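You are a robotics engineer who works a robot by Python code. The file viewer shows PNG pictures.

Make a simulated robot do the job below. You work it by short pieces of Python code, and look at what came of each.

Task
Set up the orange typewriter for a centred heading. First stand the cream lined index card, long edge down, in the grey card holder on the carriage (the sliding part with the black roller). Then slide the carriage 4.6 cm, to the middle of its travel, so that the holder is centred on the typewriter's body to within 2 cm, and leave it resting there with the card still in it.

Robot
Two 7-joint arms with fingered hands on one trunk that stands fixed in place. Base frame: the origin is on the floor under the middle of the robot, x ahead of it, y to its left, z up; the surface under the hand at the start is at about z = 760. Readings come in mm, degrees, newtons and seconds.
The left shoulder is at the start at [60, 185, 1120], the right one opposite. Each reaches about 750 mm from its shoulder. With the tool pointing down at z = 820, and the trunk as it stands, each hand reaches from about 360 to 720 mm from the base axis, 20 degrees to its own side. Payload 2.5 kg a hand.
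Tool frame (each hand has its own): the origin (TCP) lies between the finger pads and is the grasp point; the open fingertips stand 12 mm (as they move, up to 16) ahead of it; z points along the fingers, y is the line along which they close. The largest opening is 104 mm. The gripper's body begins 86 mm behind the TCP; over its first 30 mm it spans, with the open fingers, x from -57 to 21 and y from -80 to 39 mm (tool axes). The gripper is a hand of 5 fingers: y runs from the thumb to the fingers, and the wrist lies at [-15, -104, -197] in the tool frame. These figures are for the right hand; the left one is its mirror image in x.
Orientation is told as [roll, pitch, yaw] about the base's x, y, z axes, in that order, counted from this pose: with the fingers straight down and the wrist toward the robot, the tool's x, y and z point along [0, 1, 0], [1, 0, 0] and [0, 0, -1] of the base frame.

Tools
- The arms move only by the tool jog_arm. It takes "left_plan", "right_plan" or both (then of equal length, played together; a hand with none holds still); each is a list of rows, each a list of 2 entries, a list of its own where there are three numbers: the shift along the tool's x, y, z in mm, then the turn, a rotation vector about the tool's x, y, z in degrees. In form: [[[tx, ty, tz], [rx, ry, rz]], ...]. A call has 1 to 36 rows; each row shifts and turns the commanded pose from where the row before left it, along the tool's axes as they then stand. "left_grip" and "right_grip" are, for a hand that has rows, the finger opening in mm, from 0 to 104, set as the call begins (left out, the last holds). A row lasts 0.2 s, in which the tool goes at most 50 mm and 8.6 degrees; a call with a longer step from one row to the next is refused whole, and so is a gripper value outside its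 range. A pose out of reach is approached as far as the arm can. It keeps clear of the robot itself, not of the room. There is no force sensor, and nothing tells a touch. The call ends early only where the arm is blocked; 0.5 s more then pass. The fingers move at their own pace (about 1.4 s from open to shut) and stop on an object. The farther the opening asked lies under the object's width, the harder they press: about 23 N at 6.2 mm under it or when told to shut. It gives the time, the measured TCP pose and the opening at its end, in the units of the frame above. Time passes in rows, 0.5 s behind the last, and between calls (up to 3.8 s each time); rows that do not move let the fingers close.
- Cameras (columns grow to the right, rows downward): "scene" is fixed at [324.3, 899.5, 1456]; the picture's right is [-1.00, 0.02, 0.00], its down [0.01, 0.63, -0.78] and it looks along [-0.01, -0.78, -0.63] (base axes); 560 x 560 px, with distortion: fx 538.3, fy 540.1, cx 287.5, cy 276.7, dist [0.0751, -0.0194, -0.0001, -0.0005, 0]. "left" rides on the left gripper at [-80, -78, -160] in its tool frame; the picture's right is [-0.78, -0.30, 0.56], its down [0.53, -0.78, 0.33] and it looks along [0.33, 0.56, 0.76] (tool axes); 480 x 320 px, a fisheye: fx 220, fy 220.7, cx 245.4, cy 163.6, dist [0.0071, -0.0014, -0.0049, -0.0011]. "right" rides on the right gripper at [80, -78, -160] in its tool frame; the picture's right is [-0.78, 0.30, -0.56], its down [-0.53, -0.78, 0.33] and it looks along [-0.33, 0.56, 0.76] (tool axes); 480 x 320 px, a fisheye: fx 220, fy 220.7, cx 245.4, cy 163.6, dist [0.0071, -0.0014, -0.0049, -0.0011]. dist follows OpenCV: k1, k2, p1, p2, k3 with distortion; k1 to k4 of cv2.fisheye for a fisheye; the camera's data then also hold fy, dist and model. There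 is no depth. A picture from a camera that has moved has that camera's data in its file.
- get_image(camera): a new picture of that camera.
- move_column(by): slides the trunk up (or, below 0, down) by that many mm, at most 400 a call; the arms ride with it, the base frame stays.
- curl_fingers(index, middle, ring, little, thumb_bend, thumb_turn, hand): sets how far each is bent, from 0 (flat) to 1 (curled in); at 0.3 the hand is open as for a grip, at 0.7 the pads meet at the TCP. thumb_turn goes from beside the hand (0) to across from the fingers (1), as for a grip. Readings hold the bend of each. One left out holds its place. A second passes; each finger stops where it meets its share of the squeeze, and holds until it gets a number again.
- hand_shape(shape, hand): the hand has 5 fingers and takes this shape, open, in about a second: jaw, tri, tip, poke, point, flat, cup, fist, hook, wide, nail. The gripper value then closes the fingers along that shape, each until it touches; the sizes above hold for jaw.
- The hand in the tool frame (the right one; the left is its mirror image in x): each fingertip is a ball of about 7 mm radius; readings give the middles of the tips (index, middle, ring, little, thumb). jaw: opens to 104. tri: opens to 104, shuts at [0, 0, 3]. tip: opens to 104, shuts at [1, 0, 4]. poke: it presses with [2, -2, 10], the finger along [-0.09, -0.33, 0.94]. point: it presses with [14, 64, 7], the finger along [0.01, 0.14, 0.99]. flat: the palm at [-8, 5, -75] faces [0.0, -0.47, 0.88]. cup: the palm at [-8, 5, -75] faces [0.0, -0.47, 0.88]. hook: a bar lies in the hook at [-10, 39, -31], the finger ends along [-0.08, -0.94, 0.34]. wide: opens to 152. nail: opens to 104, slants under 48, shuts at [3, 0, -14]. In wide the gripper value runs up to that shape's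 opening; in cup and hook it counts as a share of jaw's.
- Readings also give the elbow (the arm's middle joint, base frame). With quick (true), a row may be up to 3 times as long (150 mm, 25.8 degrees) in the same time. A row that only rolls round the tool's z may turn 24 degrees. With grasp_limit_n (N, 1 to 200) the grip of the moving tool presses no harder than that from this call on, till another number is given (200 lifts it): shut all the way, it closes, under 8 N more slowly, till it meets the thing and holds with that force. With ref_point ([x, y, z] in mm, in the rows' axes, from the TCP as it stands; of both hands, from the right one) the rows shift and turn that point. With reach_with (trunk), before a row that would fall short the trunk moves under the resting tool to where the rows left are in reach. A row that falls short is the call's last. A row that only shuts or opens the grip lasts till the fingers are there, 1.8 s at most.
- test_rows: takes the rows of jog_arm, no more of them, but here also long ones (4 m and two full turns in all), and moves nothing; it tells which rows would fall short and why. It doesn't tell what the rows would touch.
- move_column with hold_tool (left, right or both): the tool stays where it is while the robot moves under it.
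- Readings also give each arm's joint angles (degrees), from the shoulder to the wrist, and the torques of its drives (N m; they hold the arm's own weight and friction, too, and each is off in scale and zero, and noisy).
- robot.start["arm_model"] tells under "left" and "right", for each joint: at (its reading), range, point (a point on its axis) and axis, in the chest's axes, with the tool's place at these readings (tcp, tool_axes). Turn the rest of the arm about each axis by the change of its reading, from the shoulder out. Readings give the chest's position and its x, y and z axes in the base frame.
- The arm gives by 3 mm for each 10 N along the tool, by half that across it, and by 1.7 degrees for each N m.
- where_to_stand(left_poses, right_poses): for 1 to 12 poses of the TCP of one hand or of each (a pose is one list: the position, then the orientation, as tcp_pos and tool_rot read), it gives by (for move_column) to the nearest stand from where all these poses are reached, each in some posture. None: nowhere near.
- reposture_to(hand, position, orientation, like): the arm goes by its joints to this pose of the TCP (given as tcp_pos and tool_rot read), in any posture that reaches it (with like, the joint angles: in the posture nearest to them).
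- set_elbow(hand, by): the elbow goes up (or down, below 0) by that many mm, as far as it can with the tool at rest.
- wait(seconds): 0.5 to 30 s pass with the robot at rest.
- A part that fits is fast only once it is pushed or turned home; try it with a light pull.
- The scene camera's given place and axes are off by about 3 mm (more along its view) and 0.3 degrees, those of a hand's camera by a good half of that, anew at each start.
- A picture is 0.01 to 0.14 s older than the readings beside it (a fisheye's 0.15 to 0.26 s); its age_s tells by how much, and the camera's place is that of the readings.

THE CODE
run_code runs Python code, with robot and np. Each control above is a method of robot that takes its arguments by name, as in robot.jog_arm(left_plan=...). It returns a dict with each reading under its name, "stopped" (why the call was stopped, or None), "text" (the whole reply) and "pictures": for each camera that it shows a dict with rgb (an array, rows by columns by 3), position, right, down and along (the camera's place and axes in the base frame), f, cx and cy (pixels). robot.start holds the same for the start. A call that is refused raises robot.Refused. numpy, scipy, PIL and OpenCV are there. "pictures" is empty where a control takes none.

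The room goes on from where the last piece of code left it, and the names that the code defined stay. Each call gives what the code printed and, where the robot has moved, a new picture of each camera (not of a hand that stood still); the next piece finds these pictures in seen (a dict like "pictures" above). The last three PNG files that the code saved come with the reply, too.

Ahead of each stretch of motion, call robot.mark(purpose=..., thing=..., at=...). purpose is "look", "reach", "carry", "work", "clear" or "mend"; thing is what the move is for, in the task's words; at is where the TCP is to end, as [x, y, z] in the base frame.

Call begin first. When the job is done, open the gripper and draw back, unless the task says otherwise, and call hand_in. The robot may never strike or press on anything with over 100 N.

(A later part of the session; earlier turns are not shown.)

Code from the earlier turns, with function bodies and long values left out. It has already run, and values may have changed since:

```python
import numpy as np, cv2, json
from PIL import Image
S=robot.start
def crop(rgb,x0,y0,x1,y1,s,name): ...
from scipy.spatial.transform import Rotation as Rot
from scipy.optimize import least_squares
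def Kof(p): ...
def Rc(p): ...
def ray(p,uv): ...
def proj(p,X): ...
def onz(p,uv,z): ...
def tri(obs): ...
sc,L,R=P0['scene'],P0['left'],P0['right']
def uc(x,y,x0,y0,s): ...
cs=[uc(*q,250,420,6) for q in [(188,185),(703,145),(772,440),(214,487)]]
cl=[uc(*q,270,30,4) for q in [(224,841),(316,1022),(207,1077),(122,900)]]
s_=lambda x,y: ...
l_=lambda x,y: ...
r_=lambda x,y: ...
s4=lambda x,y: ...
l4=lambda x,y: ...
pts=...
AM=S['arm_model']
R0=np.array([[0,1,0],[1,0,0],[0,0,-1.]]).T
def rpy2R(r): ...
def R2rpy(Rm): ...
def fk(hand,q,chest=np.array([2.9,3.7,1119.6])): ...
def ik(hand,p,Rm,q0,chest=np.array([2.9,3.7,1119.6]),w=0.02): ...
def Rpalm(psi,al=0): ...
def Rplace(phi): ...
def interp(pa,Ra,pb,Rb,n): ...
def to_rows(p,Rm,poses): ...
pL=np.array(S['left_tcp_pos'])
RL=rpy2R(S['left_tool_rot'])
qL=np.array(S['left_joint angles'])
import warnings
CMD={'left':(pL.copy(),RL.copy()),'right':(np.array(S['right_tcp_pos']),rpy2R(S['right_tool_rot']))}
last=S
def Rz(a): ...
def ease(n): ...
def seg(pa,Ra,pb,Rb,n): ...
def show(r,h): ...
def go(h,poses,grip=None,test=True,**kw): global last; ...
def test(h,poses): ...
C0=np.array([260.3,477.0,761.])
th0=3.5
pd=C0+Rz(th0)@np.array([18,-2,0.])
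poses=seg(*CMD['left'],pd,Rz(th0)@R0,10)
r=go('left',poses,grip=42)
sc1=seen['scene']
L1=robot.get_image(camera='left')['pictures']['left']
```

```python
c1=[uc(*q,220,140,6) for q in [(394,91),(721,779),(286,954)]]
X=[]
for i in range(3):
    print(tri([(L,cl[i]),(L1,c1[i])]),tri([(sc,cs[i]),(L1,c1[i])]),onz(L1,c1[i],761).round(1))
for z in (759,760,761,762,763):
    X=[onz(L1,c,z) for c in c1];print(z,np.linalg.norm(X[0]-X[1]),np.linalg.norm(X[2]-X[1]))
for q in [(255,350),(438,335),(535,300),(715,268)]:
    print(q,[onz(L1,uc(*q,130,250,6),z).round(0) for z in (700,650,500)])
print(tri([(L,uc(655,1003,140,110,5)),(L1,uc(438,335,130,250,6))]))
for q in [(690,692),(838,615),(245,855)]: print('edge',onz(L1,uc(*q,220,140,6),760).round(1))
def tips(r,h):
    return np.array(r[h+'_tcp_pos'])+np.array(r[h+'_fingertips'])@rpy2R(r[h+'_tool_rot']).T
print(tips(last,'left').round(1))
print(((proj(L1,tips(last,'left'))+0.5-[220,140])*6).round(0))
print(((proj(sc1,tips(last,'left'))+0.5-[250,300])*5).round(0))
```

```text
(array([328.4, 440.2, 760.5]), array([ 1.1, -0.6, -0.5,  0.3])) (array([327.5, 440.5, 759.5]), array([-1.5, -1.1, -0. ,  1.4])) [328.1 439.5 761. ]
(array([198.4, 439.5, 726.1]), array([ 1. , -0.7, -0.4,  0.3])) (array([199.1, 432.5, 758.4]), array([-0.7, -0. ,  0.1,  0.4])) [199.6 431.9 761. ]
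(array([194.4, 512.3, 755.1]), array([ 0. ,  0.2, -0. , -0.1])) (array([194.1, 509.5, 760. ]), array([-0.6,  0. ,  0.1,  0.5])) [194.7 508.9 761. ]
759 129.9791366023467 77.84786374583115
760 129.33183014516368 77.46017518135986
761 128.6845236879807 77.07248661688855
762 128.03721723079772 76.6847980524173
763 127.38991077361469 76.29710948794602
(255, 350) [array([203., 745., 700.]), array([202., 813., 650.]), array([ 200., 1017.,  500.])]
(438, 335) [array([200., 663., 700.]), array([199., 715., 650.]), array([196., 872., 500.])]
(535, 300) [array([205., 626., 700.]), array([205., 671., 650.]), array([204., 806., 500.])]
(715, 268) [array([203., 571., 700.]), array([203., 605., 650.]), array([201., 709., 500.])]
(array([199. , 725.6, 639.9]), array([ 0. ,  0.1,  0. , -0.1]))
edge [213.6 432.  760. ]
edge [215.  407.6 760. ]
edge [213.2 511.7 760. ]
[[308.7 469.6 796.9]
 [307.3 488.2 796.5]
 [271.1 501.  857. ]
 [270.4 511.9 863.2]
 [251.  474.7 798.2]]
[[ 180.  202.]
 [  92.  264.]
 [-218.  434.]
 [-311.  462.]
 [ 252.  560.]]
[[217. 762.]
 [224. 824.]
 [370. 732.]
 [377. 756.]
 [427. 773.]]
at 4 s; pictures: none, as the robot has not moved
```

```python
p,Rm=CMD['left'];pb=p.copy();pb[2]=770.0
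r=go('left',seg(p,Rm,pb,Rm,4))
print(tips(r,'left').round(1))
L2=robot.get_image(camera='left')['pictures']['left'];sc2=robot.get_image(camera='scene')['pictures']['scene']
crop(L2['rgb'],200,120,380,320,5,'a.png')
crop(sc2['rgb'],260,400,400,520,7,'b.png')
```

```text
t 5.2 stopped None
  left tcp_pos [279.0, 475.8, 772.4]
  left tool_rot [0.4, 0.0, 3.3]
  left width 42.4
  left bend [0.54, 0.54, 0.95, 0.96, 0.54, 1.0]
  left fingertips [[-9.2, 28.1, 4.2], [9.5, 27.8, 4.7], [24.7, -7.8, -55.6], [35.6, -7.9, -61.8], [-0.7, -29.2, 3.1]]
  left joint angles [-27.1, 30.9, 51.8, 105.0, 59.4, -73.1, -29.5]
  left joint torques [0.79, 5.52, 1.59, 3.36, 0.21, 0.31, 0.08]
  left elbow [-30.1, 334.6, 914.6]
  chest [1.9, 1.4, 1120.6]
  err [ 0.6 -0.3  2.4] [ 0.4  0.  -0.2]
[[307.6 468.3 768.1]
 [306.2 486.9 767.8]
 [269.8 499.6 828.2]
 [269.1 510.5 834.4]
 [249.9 473.4 769.3]]
at 5 s; pictures: scene, left, a.png, b.png
```

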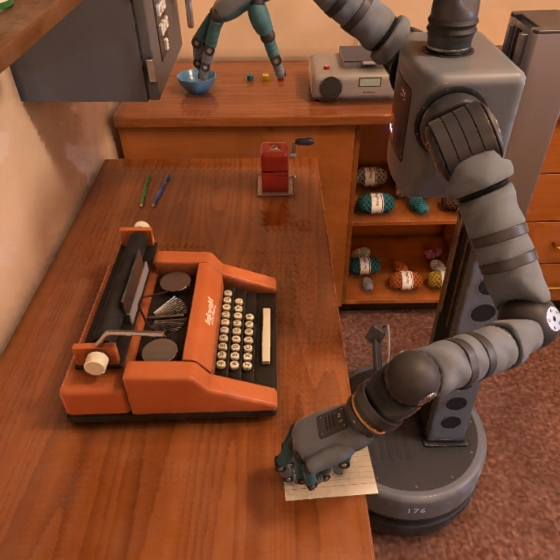

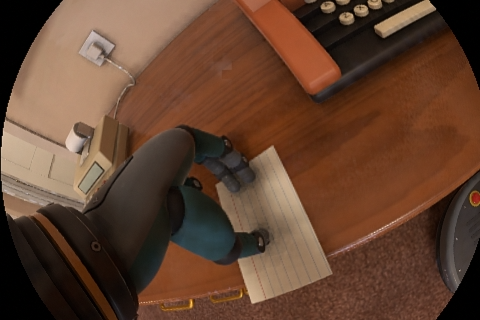

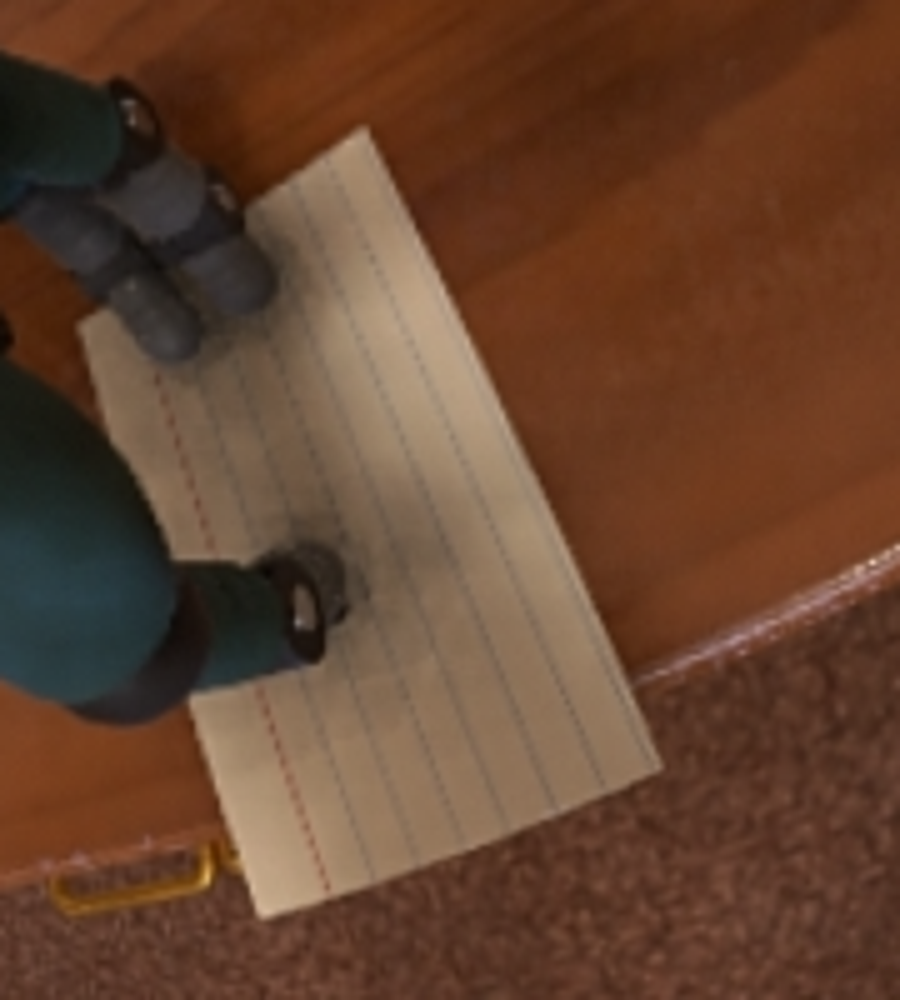

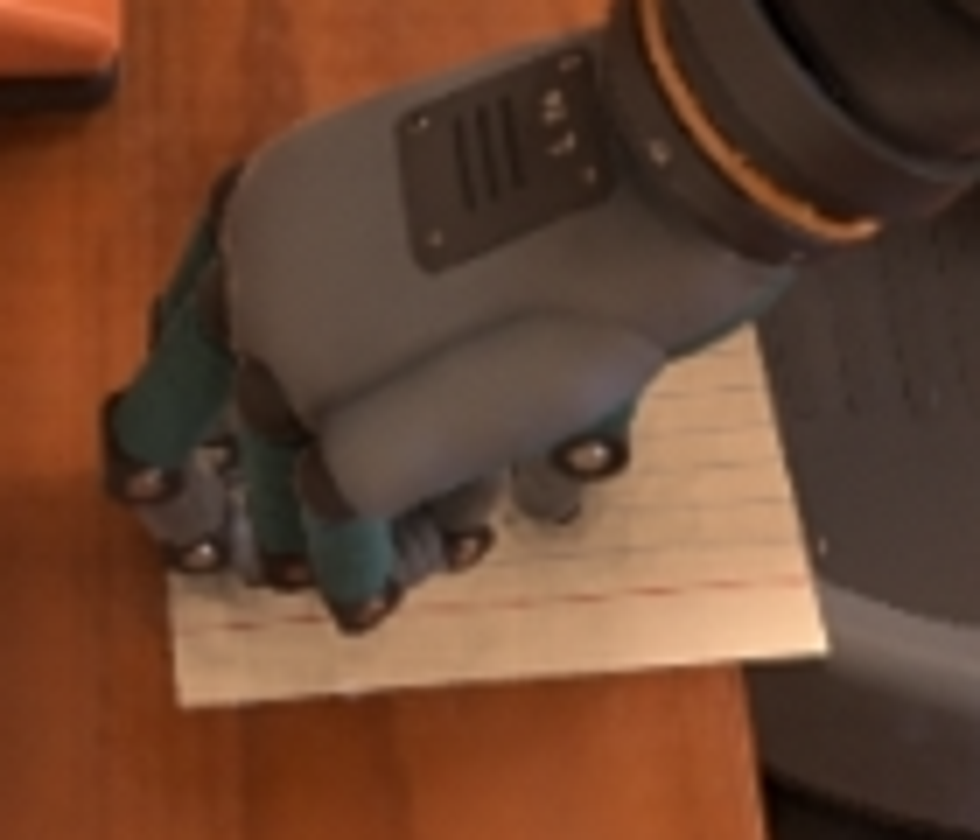

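```python
p,Rm=CMD['left']
C0=np.array([260.3,476.3,761.]);C1=np.array([232.0,466.0,761.]);dth=36.5
off=p-C0;off[2]=769.0-761
poses=[(C0+off,Rm)]
for s in ease(9):
    poses.append((C0+(C1-C0)*s+Rz(dth*s)@off,Rz(dth*s)@Rm))
robot.mark(purpose='work',thing='index card',at=poses[-1][0].round(1).tolist())
r=go('left',poses)
print(tips(r,'left').round(1))
L3=robot.get_image(camera='left')['pictures']['left'];sc3=robot.get_image(camera='scene')['pictures']['scene']
crop(L3['rgb'],200,120,380,320,5,'a.png')
crop(sc3['rgb'],280,400,420,520,7,'b.png')
```

```text
t 7.7 stopped None
  left tcp_pos [246.9, 477.4, 772.7]
  left tool_rot [-0.2, -0.1, 39.8]
  left width 42.2
  left bend [0.54, 0.54, 0.95, 0.96, 0.54, 1.0]
  left fingertips [[-9.2, 28.1, 4.2], [9.5, 27.8, 4.7], [24.7, -7.8, -55.6], [35.6, -7.9, -61.8], [-1.4, -30.1, 3.4]]
  left joint angles [-25.2, 16.2, 53.1, 120.8, 29.2, -76.5, 5.3]
  left joint torques [-0.56, 3.72, 1.86, 3.5, -0.16, 0.47, -0.12]
  left elbow [-38.7, 273.7, 888.0]
  chest [1.9, 2.2, 1120.9]
  err [0.2 0.8 3.7] [-0.1 -0.2 -0.2]
[[274.4 488.3 768.6]
 [262.2 502.5 768. ]
 [224.9 491.5 828.2]
 [217.8 499.8 834.4]
 [224.7 457.1 769.3]]
at 8 s; pictures: scene, left, a.png, b.png
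```

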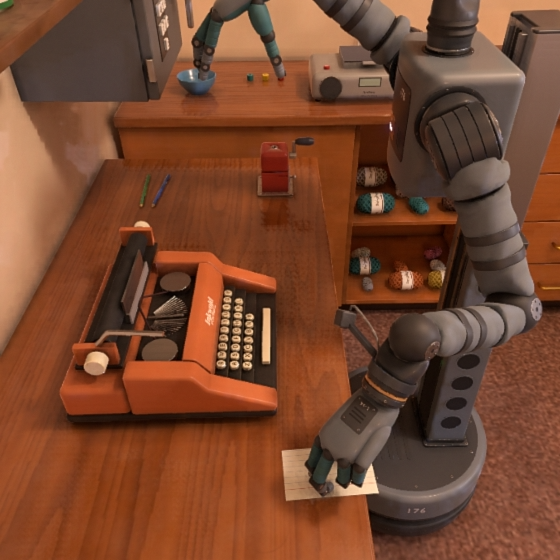

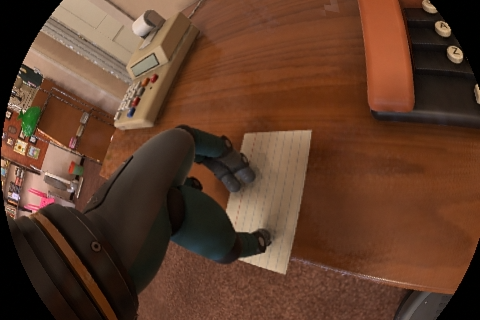

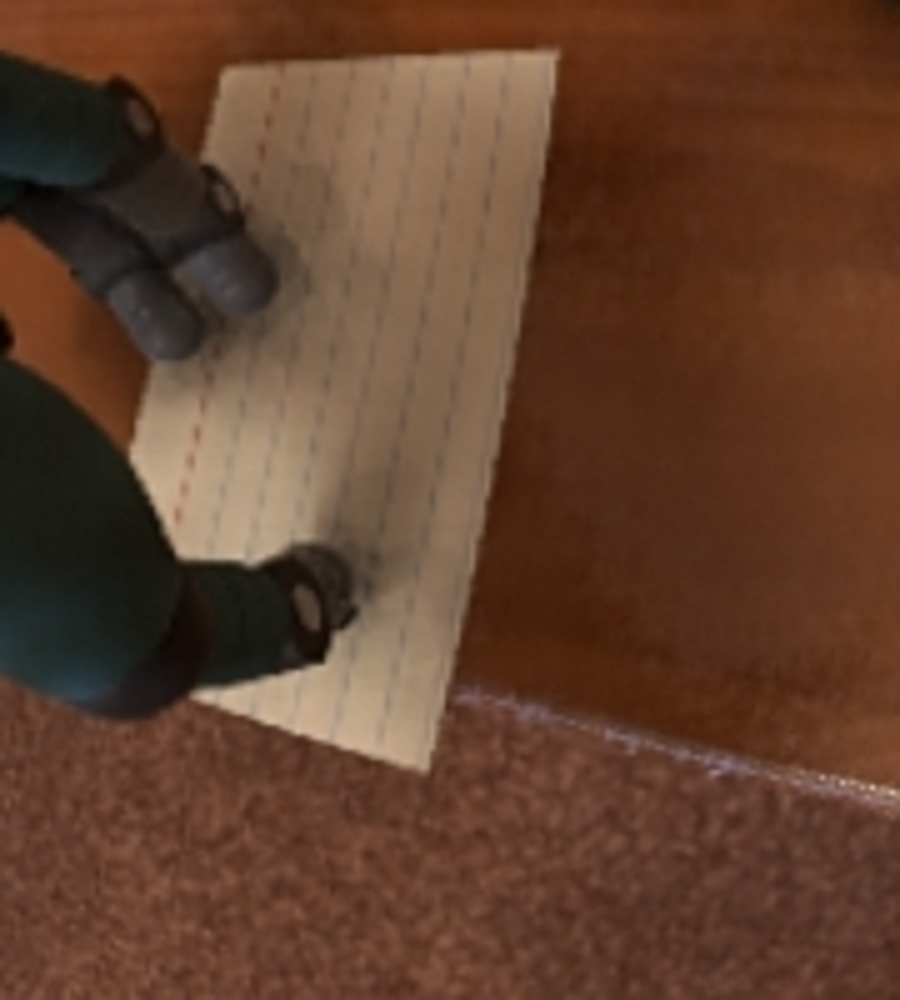

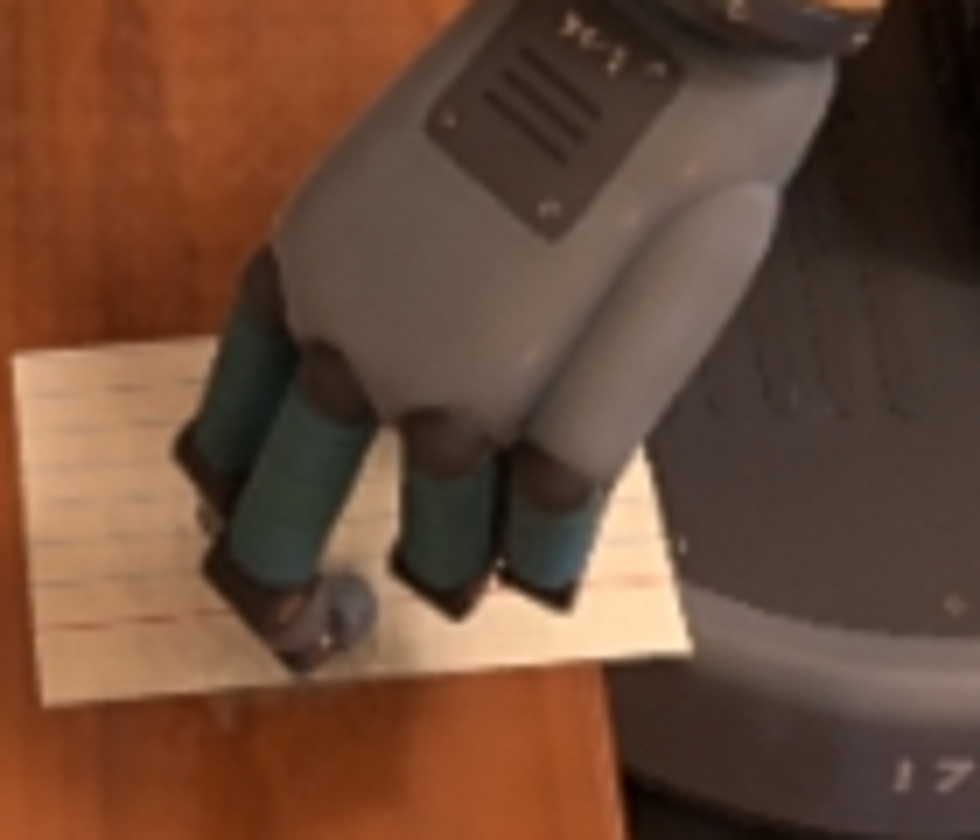

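```python
print('card now')
for q in [(222,68),(558,48),(428,773)]: print(onz(L3,uc(*q,200,120,5),761).round(1))
for q in [(365,125),(662,769),(260,920),(77,327)]: print(onz(L2,uc(*q,200,120,5),761).round(1))
for q in [(13,355),(44,707),(693,655)]: print(onz(sc3,uc(*q,280,400,7),761).round(1))
print('edge')
for q in [(450,700),(900,815)]: print(onz(L3,uc(*q,200,120,5),759).round(1))
for q in [(640,697),(900,572),(215,840)]: print(onz(L2,uc(*q,200,120,5),759).round(1))
from scipy.interpolate import CubicSpline, PchipInterpolator
HP=np.array([[0,20,12],[0,-20,12],[-12,45,-20],[-24,45,-60],[-24,-30,-90],[10,45,-12],[30,42,-12],[50,35,-25],[58,30,-70],[58,-30,-110],[0,-40,-25],[-80,-78,-160]],float)
def clear(poses):
    out=[]
    for p,Rm in poses:
        W=p+HP@Rm.T
        dx=np.maximum(193-W[:,0],0);dz=np.maximum(W[:,2]-761,0)
        out.append(np.hypot(dx,dz).min())
    return np.round(out)
psi=-47;Rp=Rpalm(psi)
pinch=np.array([203.0,498.0,761.0])-Rp@np.array([0,0,4.])
pre=pinch-Rp[:,2]*32
p,Rm=CMD['left']
lift=p+[-6,6,30]
def spl(ps,ts,Ra,Rb,n):
    f=PchipInterpolator(ts,np.array(ps));rv=Rot.from_matrix(Ra.T@Rb).as_rotvec()
    return [(f(s),Ra@Rot.from_rotvec(rv*s).as_matrix()) for s in ease(n)]
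poses=spl([lift,[205,505,812],[168,528,795],pre],[0,0.35,0.7,1],Rm,Rp,19)
print(pinch,pre,clear(poses))
test('left',[(lift,Rm)]+poses+[(pinch,Rp)])
q=np.array(last['left_joint angles'])
for pp,RR in poses: q,e=ik('left',pp,RR,q);print(q.round(0),round(e,1))
```

```text
card now
[321.7 517.5 761. ]
[327.  440.1 761. ]
[198.  431.6 761. ]
[328.2 441.9 761. ]
[199.6 434.3 761. ]
[194.6 510.8 761. ]
[323.2 519.5 761. ]
[324.5 443.2 761. ]
[319.2 519.  761. ]
[192.9 510.5 761. ]
edge
[210.6 432.4 759. ]
[211.2 356.8 759. ]
[211.5 434.2 759. ]
[212.  390.5 759. ]
[211.3 517.1 759. ]
[200.27200656 500.92541481 761.        ] [178.44805904 524.32873326 761.        ] [28. 29. 31. 32. 32. 32. 32. 28. 25. 22. 21. 18. 18. 18. 17. 15. 12.  9.
  6.]
left hand would fall short: row 19, 20 (row 19: the arm is stretched; short by 5.0 mm and 3.0 degrees; another posture of the arm reaches the last pose; with reach_with the robot looks for a place from which the rows are in reach)
left fingertips at the last pose, as now bent (base frame): [[209.0, 504.0, 733.0], [195.0, 491.0, 733.0], [143.0, 523.0, 768.0], [131.0, 521.0, 770.0], [202.0, 499.0, 791.0]]
[-25.  20.  58. 122.  34. -84.   8.] 0.0
[-24.  22.  60. 120.  36. -88.  10.] 0.0
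[-22.  24.  61. 117.  38. -92.  12.] 0.0
[-21.  26.  63. 114.  40. -95.  15.] 0.0
[-20.  27.  66. 110.  43. -99.  18.] 0.0
[ -18.   29.   68.  105.   45. -103.   20.] 0.0
[ -17.   31.   70.  100.   46. -106.   23.] 0.0
[ -16.   33.   72.   94.   48. -109.   25.] 0.0
[ -15.   36.   74.   86.   49. -111.   27.] 0.0
[ -16.   38.   75.   79.   50. -112.   29.] 0.0
[ -17.   40.   76.   70.   53. -112.   32.] 0.0
[ -17.   43.   77.   62.   55. -112.   34.] 0.0
[ -17.   45.   76.   55.   57. -112.   36.] 0.0
[ -16.   47.   76.   47.   57. -112.   38.] 0.0
[ -14.   49.   76.   38.   57. -111.   39.] 0.0
[ -13.   52.   76.   28.   57. -110.   38.] 0.0
[  -9.   59.   74.   11.   56. -106.   34.] 0.2
[  -9.   59.   75.    9.   56. -106.   37.] 4.3
[  -9.   57.   76.    9.   56. -106.   40.] 7.4
at 8 s; pictures: scene
```

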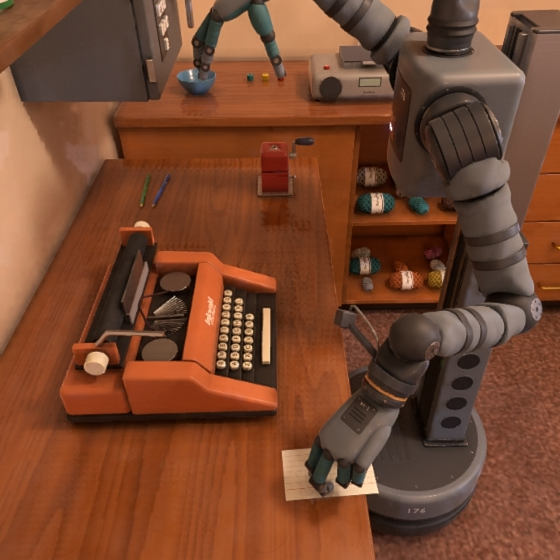

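```python
pinch=np.array([203.0,498.0,761.0])-Rp@np.array([0,0,4.])
pre=pinch+np.array([-27,5,0.])
robot.mark(purpose='reach',thing='index card',at=pinch.round(1).tolist())
p,Rm=CMD['left'];lift=p+[-4,4,32]
r=go('left',seg(p,Rm,lift,Rm,3))
r=robot.hand_shape(shape='tip',hand='left');show(r,'left')
r=robot.move_column(by=-50,hold_tool='left');show(r,'left');last=r
print(r['right_tcp_pos'],r['right_tool_rot'])
poses=spl([lift,[203,500,812],[165,515,797],pre],[0,0.35,0.72,1],Rm,Rp,19)
print(clear(poses))
test('left',poses+[(pinch,Rp)])
```

```text
t 9.4 stopped None
  left tcp_pos [241.8, 480.8, 802.4]
  left tool_rot [-0.2, 0.0, 39.8]
  left width 41.9
  left bend [0.54, 0.54, 0.95, 0.96, 0.55, 1.0]
  left fingertips [[-9.2, 28.1, 4.2], [9.5, 27.8, 4.7], [24.7, -7.8, -55.6], [35.6, -7.9, -61.8], [-0.7, -29.1, 2.9]]
  left joint angles [-25.6, 19.1, 56.7, 124.1, 32.4, -82.2, 6.6]
  left joint torques [0.65, 5.71, 2.57, 3.96, -0.02, 0.9, -0.02]
  left elbow [-37.3, 287.4, 891.6]
  chest [1.9, 2.6, 1120.9]
  err [-0.9  0.2  1.4] [-0.2 -0.1 -0.2]
t 10.3 stopped None
  left tcp_pos [241.9, 481.3, 802.6]
  left tool_rot [-0.1, -0.1, 39.8]
  left width 91.7
  left bend [0.31, 0.91, 0.95, 0.96, 0.34, 0.98]
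  left fingertips [[-0.7, 58.2, 2.5], [9.3, -4.7, -43.8], [24.7, -7.8, -55.6], [35.6, -7.9, -61.8], [0.9, -59.3, 1.5]]
  left joint angles [-25.6, 19.2, 56.8, 124.0, 32.5, -82.1, 6.5]
  left joint torques [0.49, 5.29, 2.2, 3.95, -0.12, 0.79, 0.03]
  left elbow [-38.1, 289.1, 889.5]
  chest [1.9, 2.7, 1120.9]
  err [-0.8  0.7  1.6] [-0.  -0.1 -0.2]
t 12.0 stopped None
  left tcp_pos [241.7, 480.7, 802.9]
  left tool_rot [-0.2, -0.1, 39.8]
  left width 98.2
  left bend [0.3, 0.93, 0.95, 0.96, 0.34, 0.97]
  left fingertips [[-0.1, 58.5, 1.9], [8.8, -3.4, -47.3], [24.7, -7.8, -55.6], [35.6, -7.9, -61.8], [0.9, -59.3, 1.5]]
  left joint angles [-24.0, 25.1, 61.5, 128.5, 36.9, -92.5, 9.8]
  left joint torques [0.28, 5.27, 2.05, 3.11, -0.25, 0.91, -0.03]
  left elbow [-26.9, 315.6, 851.2]
  chest [3.7, 2.7, 1072.4]
  err [-1.   0.1  1.9] [-0.1 -0.2 -0.2]
[378.6, 53.6, 1129.6] [0.0, 0.2, 0.0]
[29. 30. 32. 32. 33. 33. 32. 29. 26. 24. 24. 21. 21. 23. 20. 19. 17. 14.
 12.]
every row is in reach
left fingertips at the last pose, as now bent (base frame): [[201.0, 499.0, 704.0], [161.0, 529.0, 766.0], [144.0, 524.0, 769.0], [131.0, 521.0, 771.0], [201.0, 499.0, 821.0]]
at 12 s; pictures: scene, right, left
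```

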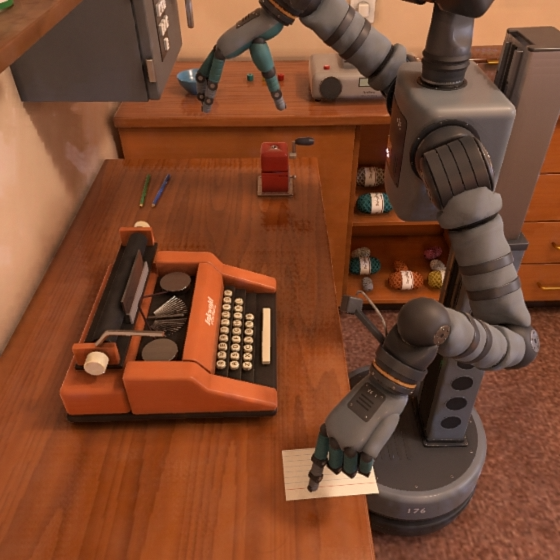

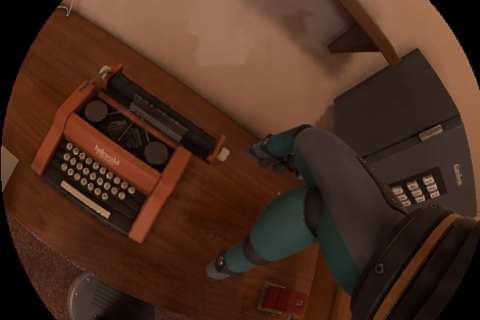

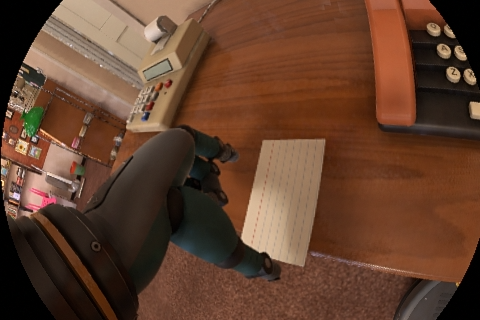

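```python
r=go('left',poses,grip=20)
print(tips(r,'left').round(1))
L4=robot.get_image(camera='left')['pictures']['left'];sc4=robot.get_image(camera='scene')['pictures']['scene']
crop(L4['rgb'],180,100,400,280,5,'a.png')
crop(sc4['rgb'],270,420,460,560,5,'b.png')
```

```text
t 16.2 stopped None
  left tcp_pos [173.8, 505.0, 760.6]
  left tool_rot [-158.0, 89.8, -25.0]
  left width 21.4
  left bend [0.62, 0.93, 0.95, 0.96, 0.62, 1.0]
  left fingertips [[-0.1, 15.9, 4.1], [8.8, -3.4, -47.3], [24.7, -7.8, -55.6], [37.3, -8.0, -61.7], [0.4, -18.3, 3.1]]
  left joint angles [-36.2, 47.7, 60.9, 46.7, 101.8, -105.4, 61.8]
  left joint torques [-1.37, 8.52, 2.45, 2.13, 0.64, -0.57, -0.04]
  left elbow [-33.3, 395.9, 928.9]
  chest [1.5, 2.5, 1071.2]
  err [ 0.5 -0.9 -0.4] [-0.1 -0.2  0. ]
[[176.7 502.  744.7]
 [135.1 533.6 763.8]
 [117.8 528.8 768.2]
 [104.4 524.7 768.4]
 [175.6 502.5 778.9]]
at 16 s; pictures: scene, left, a.png, b.png
```

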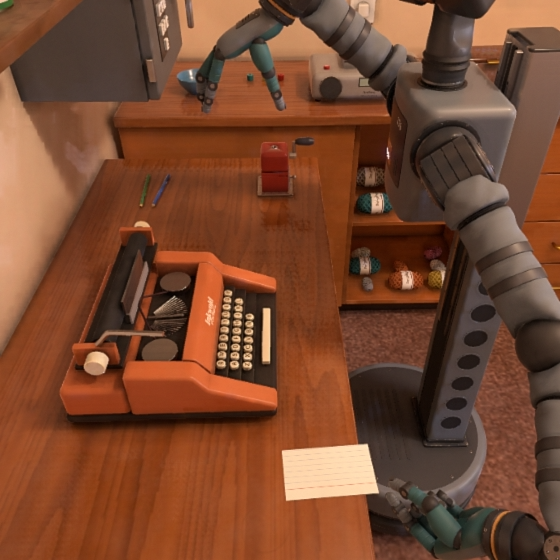

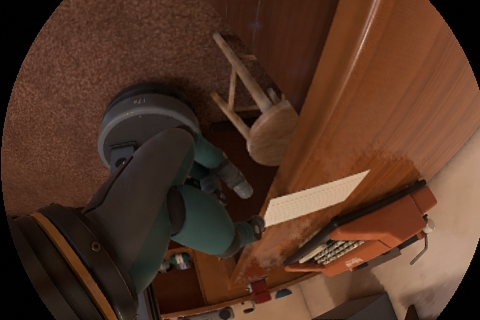

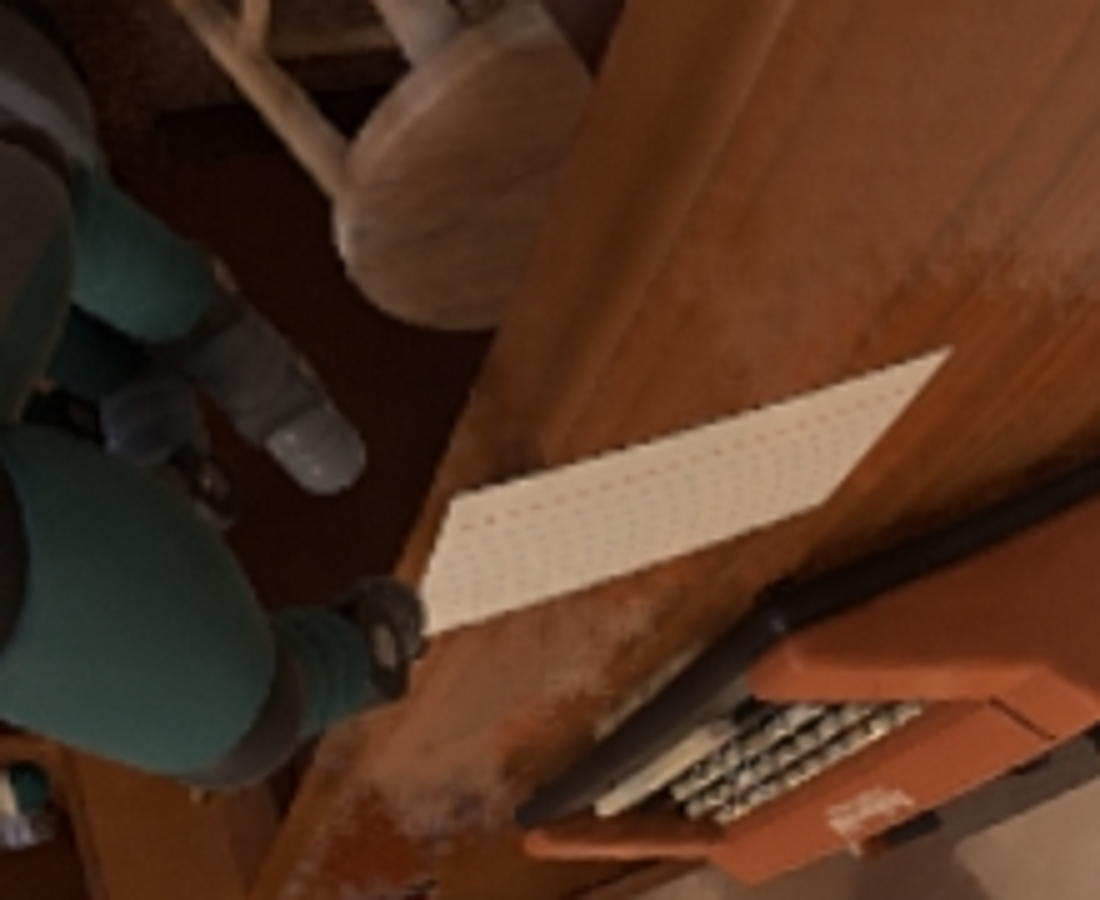

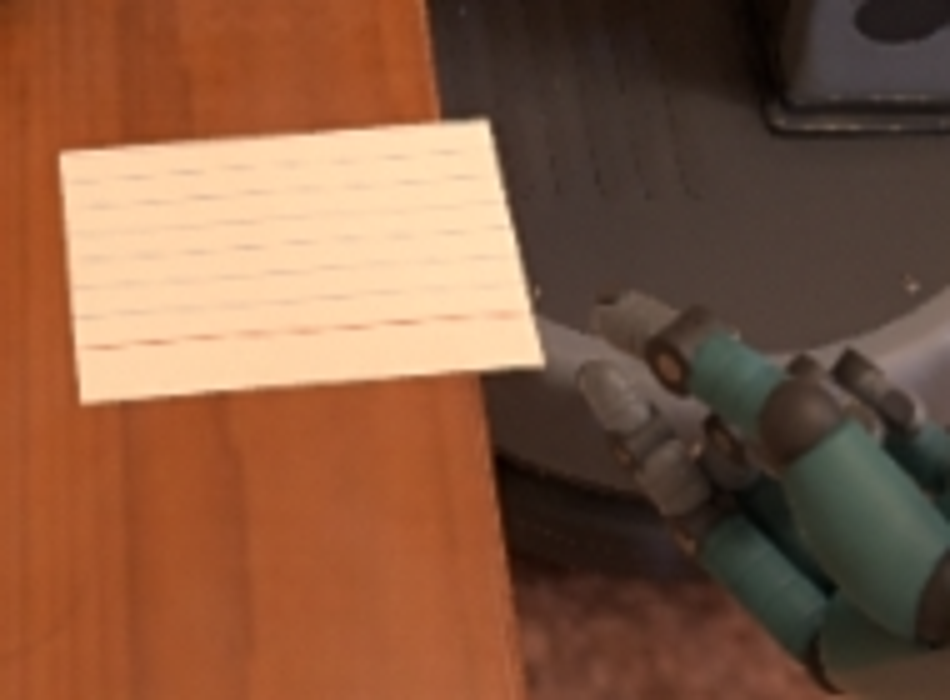

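```python
r4=last
def overlay(p,box,s,name,pts=None,circ=None,lines=None,gain=1.0):
    x0,y0,x1,y1=box
    im=np.array(Image.fromarray(p['rgb']).crop(box).resize((int((x1-x0)*s),int((y1-y0)*s)),Image.BICUBIC)).astype(float)
    im=(255*np.clip(im/255,0,1)**(1/gain)).astype(np.uint8).copy()
    f=lambda X:(proj(p,X)+0.5-[x0,y0])*s
    if pts is not None:
        for u in f(pts): cv2.drawMarker(im,tuple(int(round(v)) for v in u),(0,255,0),cv2.MARKER_CROSS,10,1)
    for c,rad in (circ or []):
        d=c-p['position'];d/=np.linalg.norm(d);a=np.cross(d,[0,0,1.]);a/=np.linalg.norm(a);b=np.cross(d,a)
        t=np.linspace(0,2*np.pi,40);cv2.polylines(im,[f(c+rad*(np.outer(np.cos(t),a)+np.outer(np.sin(t),b))).round().astype(np.int32)],True,(0,255,255),1)
    for a,b in (lines or []):
        cv2.polylines(im,[f(np.linspace(a,b,20)).round().astype(np.int32)],False,(0,255,0),1)
    Image.fromarray(im).save(name)
T=tips(r4,'left')
overlay(L4,(220,165,290,245),12,'a.png',pts=[[194.3,510.5,761]],circ=[(T[0],7.2),(T[4],8.2)],lines=[([211.5,400,760],[211.5,600,760]),([211.5,400,730],[211.5,600,730])],gain=1.5)
overlay(sc4,(360,465,420,525),14,'b.png',pts=[[194.3,510.5,761]],circ=[(T[0],7.2),(T[4],8.2)],gain=1.2)
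c4=[uc(*q,180,100,5) for q in [(820,504),(452,497),(953,345)]]
print(tri([(L4,c4[1]),(L2,uc(260,920,200,120,5)),(L1,c1[2])]))
print(tri([(L4,c4[0]),(L2,uc(365,125,200,120,5)),(L1,c1[0])]))
print(tri([(L4,c4[2]),(L2,uc(77,327,200,120,5)),(L3,uc(222,68,200,120,5))]))
```

```text
(array([193.9, 508.4, 762.9]), array([ 1.7, -0.3,  1.3,  0.6, -0.3,  0.9]))
(array([325.5, 439.7, 764.2]), array([ 1.4,  0.2,  1.3, -0.4, -0.6,  1. ]))
(array([320.5, 516.1, 763.4]), array([ 1.2,  0.2,  1.3,  0.2, -0.5,  0.1]))
at 16 s; pictures: a.png, b.png
```

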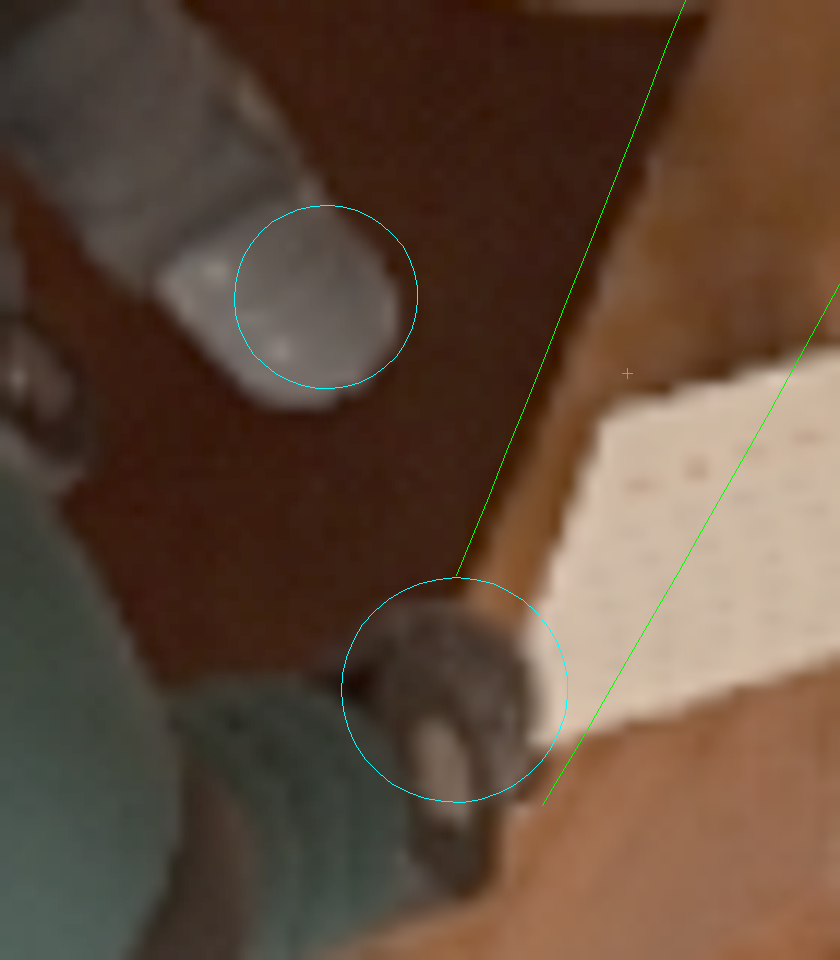

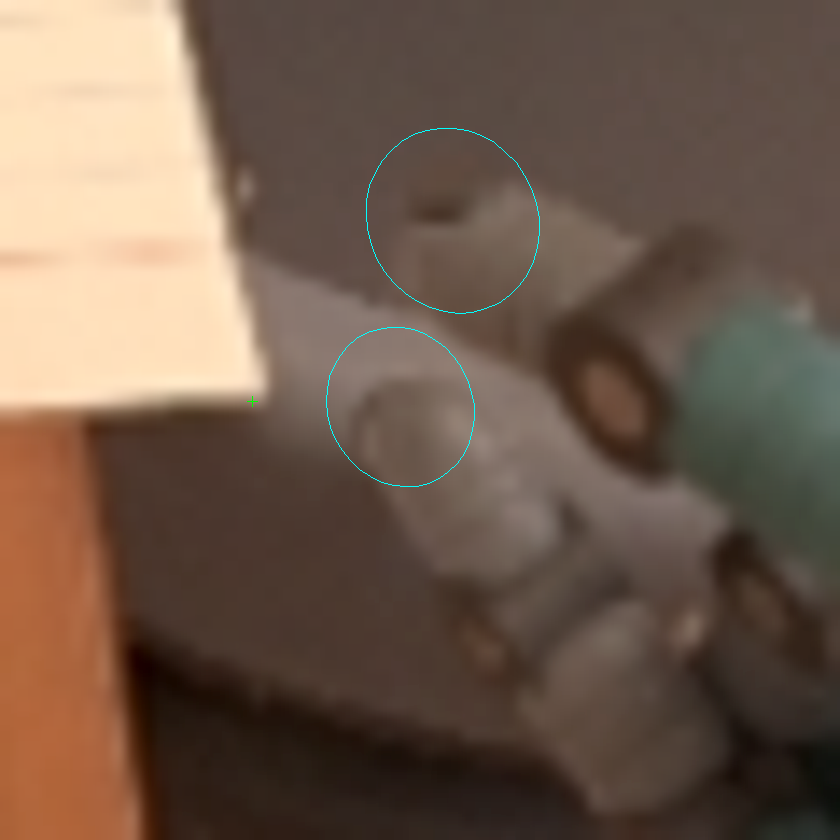

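```python
def adj(p,d):
    q=dict(p);Rm=Rc(p);q['position']=p['position']+Rm@d[:3];Rn=Rm@Rot.from_rotvec(np.radians(d[3:])).as_matrix()
    q['right'],q['down'],q['along']=Rn.T;return q
for p_,n_ in [(sc,'s'),(sc1,'s'),(sc2,'s'),(sc3,'s'),(sc4,'s'),(L,'l'),(L1,'l'),(L2,'l'),(L3,'l'),(L4,'l'),(R,'r')]: p_['cam']=n_
OBS={k:[(p,uv,0.6) for p,uv in v] for k,v in pts.items() if k not in('body FL top','body FR top','knobL','knobR')}
c2=[uc(*q,200,120,5) for q in [(365,125),(662,769),(260,920),(77,327)]]
c3={3:uc(222,68,200,120,5),0:uc(558,48,200,120,5),1:uc(428,773,200,120,5)}
c4={0:uc(820,504,180,100,5),2:uc(605,408,220,165,12),3:uc(953,345,180,100,5)}
cs4=[uc(*q,270,420,5) for q in [(60,153),(489,119),(546,366),(80,405)]]
for i in range(4):
    o=[(sc,cs[i],.4),(sc4,cs4[i],.4),(L,cl[i],.4),(L2,c2[i],.4)]
    if i<3:o.append((L1,c1[i],.4))
    if i in c3:o.append((L3,c3[i],.4))
    if i in c4:o.append((L4,c4[i],.4))
    OBS['card%d'%i]=o
FIX=[(L4,T[0],uc(306,316,220,165,12),0.6),(L4,T[4],uc(437,703,220,165,12),1.0),(sc4,T[0],uc(425,452,360,465,14),1.2),(sc4,T[4],uc(478,265,360,465,14),1.5)]
def bundle(OBS,FIX,extra=None):
    keys=list(OBS);X0=np.array([tri([(p,uv) for p,uv,_ in OBS[k]])[0] for k in keys])
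    pics=[]
    for k in keys:
        for p,_,_ in OBS[k]:
            if p['cam']!='s' and not any(p is q for q in pics):pics.append(p)
    for p,_,_,_ in FIX:
        if p['cam']!='s' and not any(p is q for q in pics):pics.append(p)
    n=len(pics)
    def unpack(x):
        D={'s':x[:6],'l':x[6:12],'r':x[12:18]};E=x[18:18+6*n].reshape(n,6);return D,E,x[18+6*n:].reshape(-1,3)
    def f(x):
        D,E,X=unpack(x);cache={}
        def cam(p):
            if id(p) not in cache:
                d=D[p['cam']]
                for j,q in enumerate(pics):
                    if q is p:d=d+E[j]
                cache[id(p)]=adj(p,d)
            return cache[id(p)]
        res=[D['s']/[2.5,2.5,4,.25,.25,.25],D['l']/[1.5,1.5,2.2,.17,.17,.17],D['r']/[1.5,1.5,2.2,.17,.17,.17],(E/[.4,.4,.4,.08,.08,.08]).ravel()]
        for k,Xk in zip(keys,X):
            for p,uv,s in OBS[k]:res.append((proj(cam(p),Xk)[0]-uv)/s)
        for p,Xk,uv,s in FIX:res.append((proj(cam(p),Xk)[0]-uv)/s)
        if extra:res.append(extra(dict(zip(keys,X))))
        return np.concatenate(res)
    r=least_squares(f,np.concatenate([np.zeros(18+6*n),X0.ravel()]),loss='soft_l1',f_scale=2)
    D,E,X=unpack(r.x);print('rms',np.sqrt(np.mean(r.fun**2)))
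    return D,dict(zip(keys,X))
D,XX=bundle(OBS,FIX,lambda X:np.array([(X['card%d'%i][2]-X['card0'][2])/.1 for i in (1,2,3)]))
print({k:v.round(2) for k,v in D.items()})
for k,v in XX.items():print(k,v.round(1))
print([np.linalg.norm(XX['card%d'%i]-XX['card%d'%((i+1)%4)]).round(1) for i in range(4)])
cor=lambda p,c=None:adj(p,D[c or p['cam']])
for q in [(632,0),(648,143),(694,448),(722,655)]: print(onz(cor(sc),uc(*q,250,420,6),758).round(1))
for q in [(640,697),(900,572),(215,840)]: print(onz(cor(L2),uc(*q,200,120,5),758).round(1))
```

```text
rms 0.48884198226335346
{'s': array([-0.85, -1.29, -0.82,  0.18, -0.05,  0.21]), 'l': array([ 1.34, -0.9 ,  0.89, -0.04,  0.13, -0.11]), 'r': array([ 0.99, -0.26,  1.27,  0.07,  0.16,  0.02])}
back top left [574.6 254.3 894.1]
back top right [574.8 116.7 895.1]
lip top left [566.9 256.5 868.4]
lip top right [567.3 116.8 868.6]
lip bot left [566.  256.2 847.8]
lip bot right [565.3 116.1 848.6]
Rplate top back [627.7  36.1 885.6]
Lplate top back [626.8 340.  885.9]
lever tip [492.2 346.2 912.5]
spoolL [512.7 315.1 846.3]
spoolR [513.7 145.8 844. ]
space L [350.5 294.2 794. ]
space R [351.9 166.9 794.4]
cheek BL outer [550.8 382.5 862.4]
cheek BR outer [551.   78.7 862.6]
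Q [420.5 321.  819.8]
P [420.8 150.2 820.6]
card0 [327.4 438.8 761.4]
card1 [200.1 430.7 761.4]
card2 [195.2 506.8 761.4]
card3 [322.3 515.4 761.4]
[np.float64(127.6), np.float64(76.2), np.float64(127.4), np.float64(76.8)]
[212.3 385.6 758. ]
[213.4 427.6 758. ]
[212.9 506.6 758. ]
[213.3 553.1 758. ]
[212.1 432.5 758. ]
[212.7 388.9 758. ]
[211.8 515.1 758. ]
at 16 s; pictures: none, as the robot has not moved
```

```python
pinch=np.array([204.0,494.5,761.2])-Rp@np.array([-0.1,0,4.1])
p,Rm=CMD['left']
r=go('left',seg(p,Rm,pinch,Rp,4))
print(tips(r,'left').round(1))
L5=robot.get_image(camera='left')['pictures']['left'];sc5=robot.get_image(camera='scene')['pictures']['scene']
T5=tips(r,'left')
overlay(cor(L5,'l'),(215,155,305,245),11,'a.png',pts=[XX['card2']],circ=[(T5[0],7.2),(T5[4],8.2)],gain=1.5)
overlay(cor(sc5,'s'),(345,455,415,525),14,'b.png',pts=[XX['card2']],gain=1.0)
```

```text
t 17.3 stopped None
  left tcp_pos [201.5, 497.6, 762.3]
  left tool_rot [-140.1, 89.8, -7.1]
  left width 21.4
  left bend [0.62, 0.93, 0.95, 0.96, 0.62, 1.0]
  left fingertips [[-0.1, 15.9, 4.1], [8.8, -3.4, -47.3], [24.7, -7.8, -55.6], [37.3, -8.0, -61.7], [0.4, -18.3, 3.1]]
  left joint angles [-33.8, 46.5, 59.2, 52.6, 101.4, -103.1, 67.1]
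  left joint torques [-1.02, 7.49, 2.67, 2.58, 0.71, -0.33, 0.02]
  left elbow [-27.3, 393.2, 923.3]
  chest [1.7, 2.5, 1071.2]
  err [0.4 0.2 1.1] [-0.  -0.2 -0. ]
[[204.4 494.7 746.4]
 [162.8 526.2 765.6]
 [145.5 521.4 769.9]
 [132.1 517.3 770.1]
 [203.3 495.1 780.6]]
at 17 s; pictures: scene, left, a.png, b.png
```

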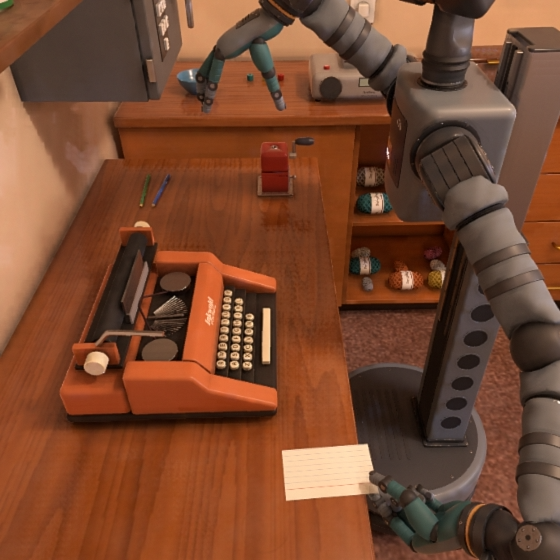

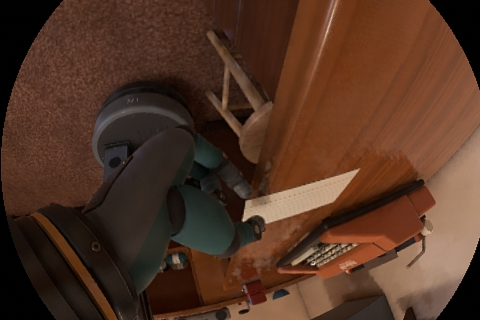

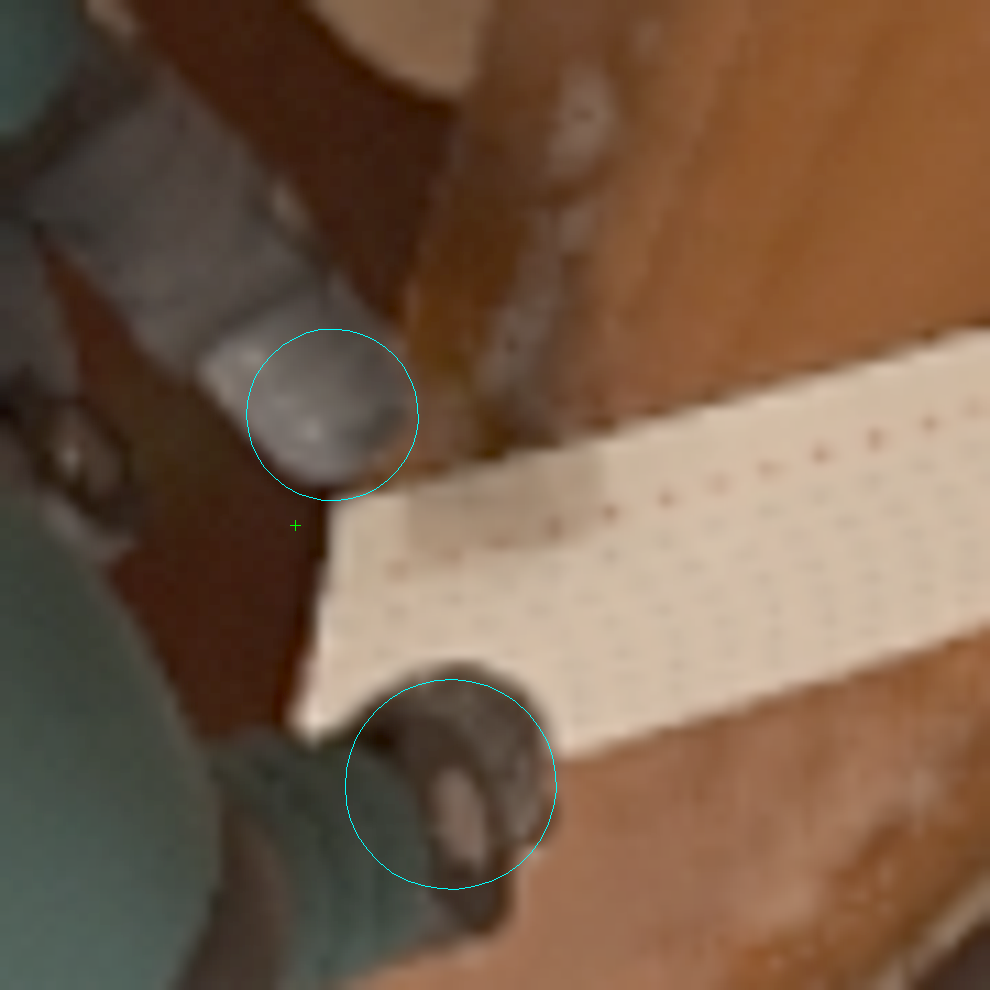

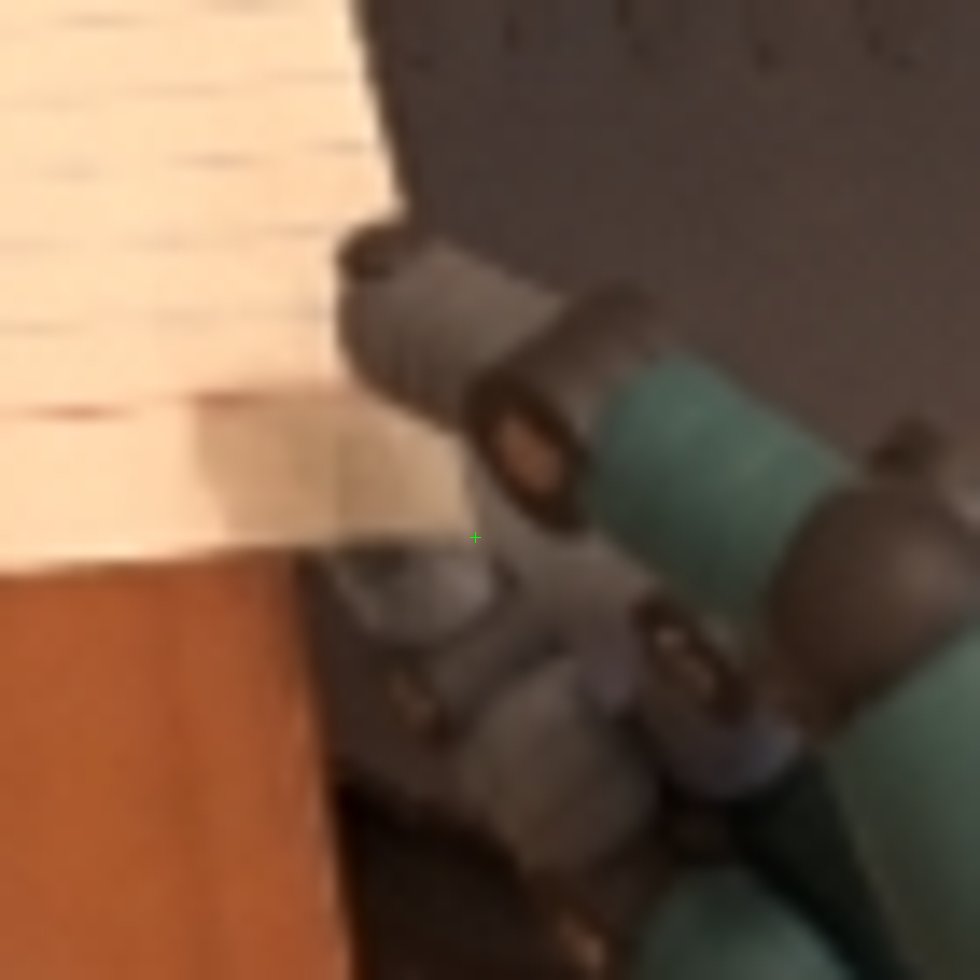

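```python
g=robot.get_image(camera='left');L5=g['pictures']['left'];print(g.keys());print({k:v for k,v in L5.items() if k!='rgb'})
overlay(cor(L5,'l'),(215,155,305,245),11,'a.png',pts=[XX['card2'],XX['card1']],circ=[(T5[0],7.2),(T5[4],8.2)],lines=[([212.3,400,760],[212.3,600,760]),([212.3,400,732],[212.3,600,732])],gain=1.5)
overlay(cor(L5,'l'),(215,130,385,245),6,'b.png',pts=[XX['card%d'%i] for i in range(4)],gain=1.5)
```

```text
dict_keys(['stopped', 'text', 'taken', 'pictures'])
{'position': array([151.5, 669.4, 838.6]), 'right': array([0.9461, 0.1212, 0.3005]), 'down': array([-0.1689, -0.6071,  0.7765]), 'along': array([ 0.2765, -0.7854, -0.5538]), 'f': 220.0, 'cx': 245.4, 'cy': 163.6, 'fy': 220.7, 'dist': array([ 0.0071, -0.0014, -0.0049, -0.0011]), 'model': 'fisheye', 'age_s': 0.171}
at 17 s; pictures: a.png, b.png
```

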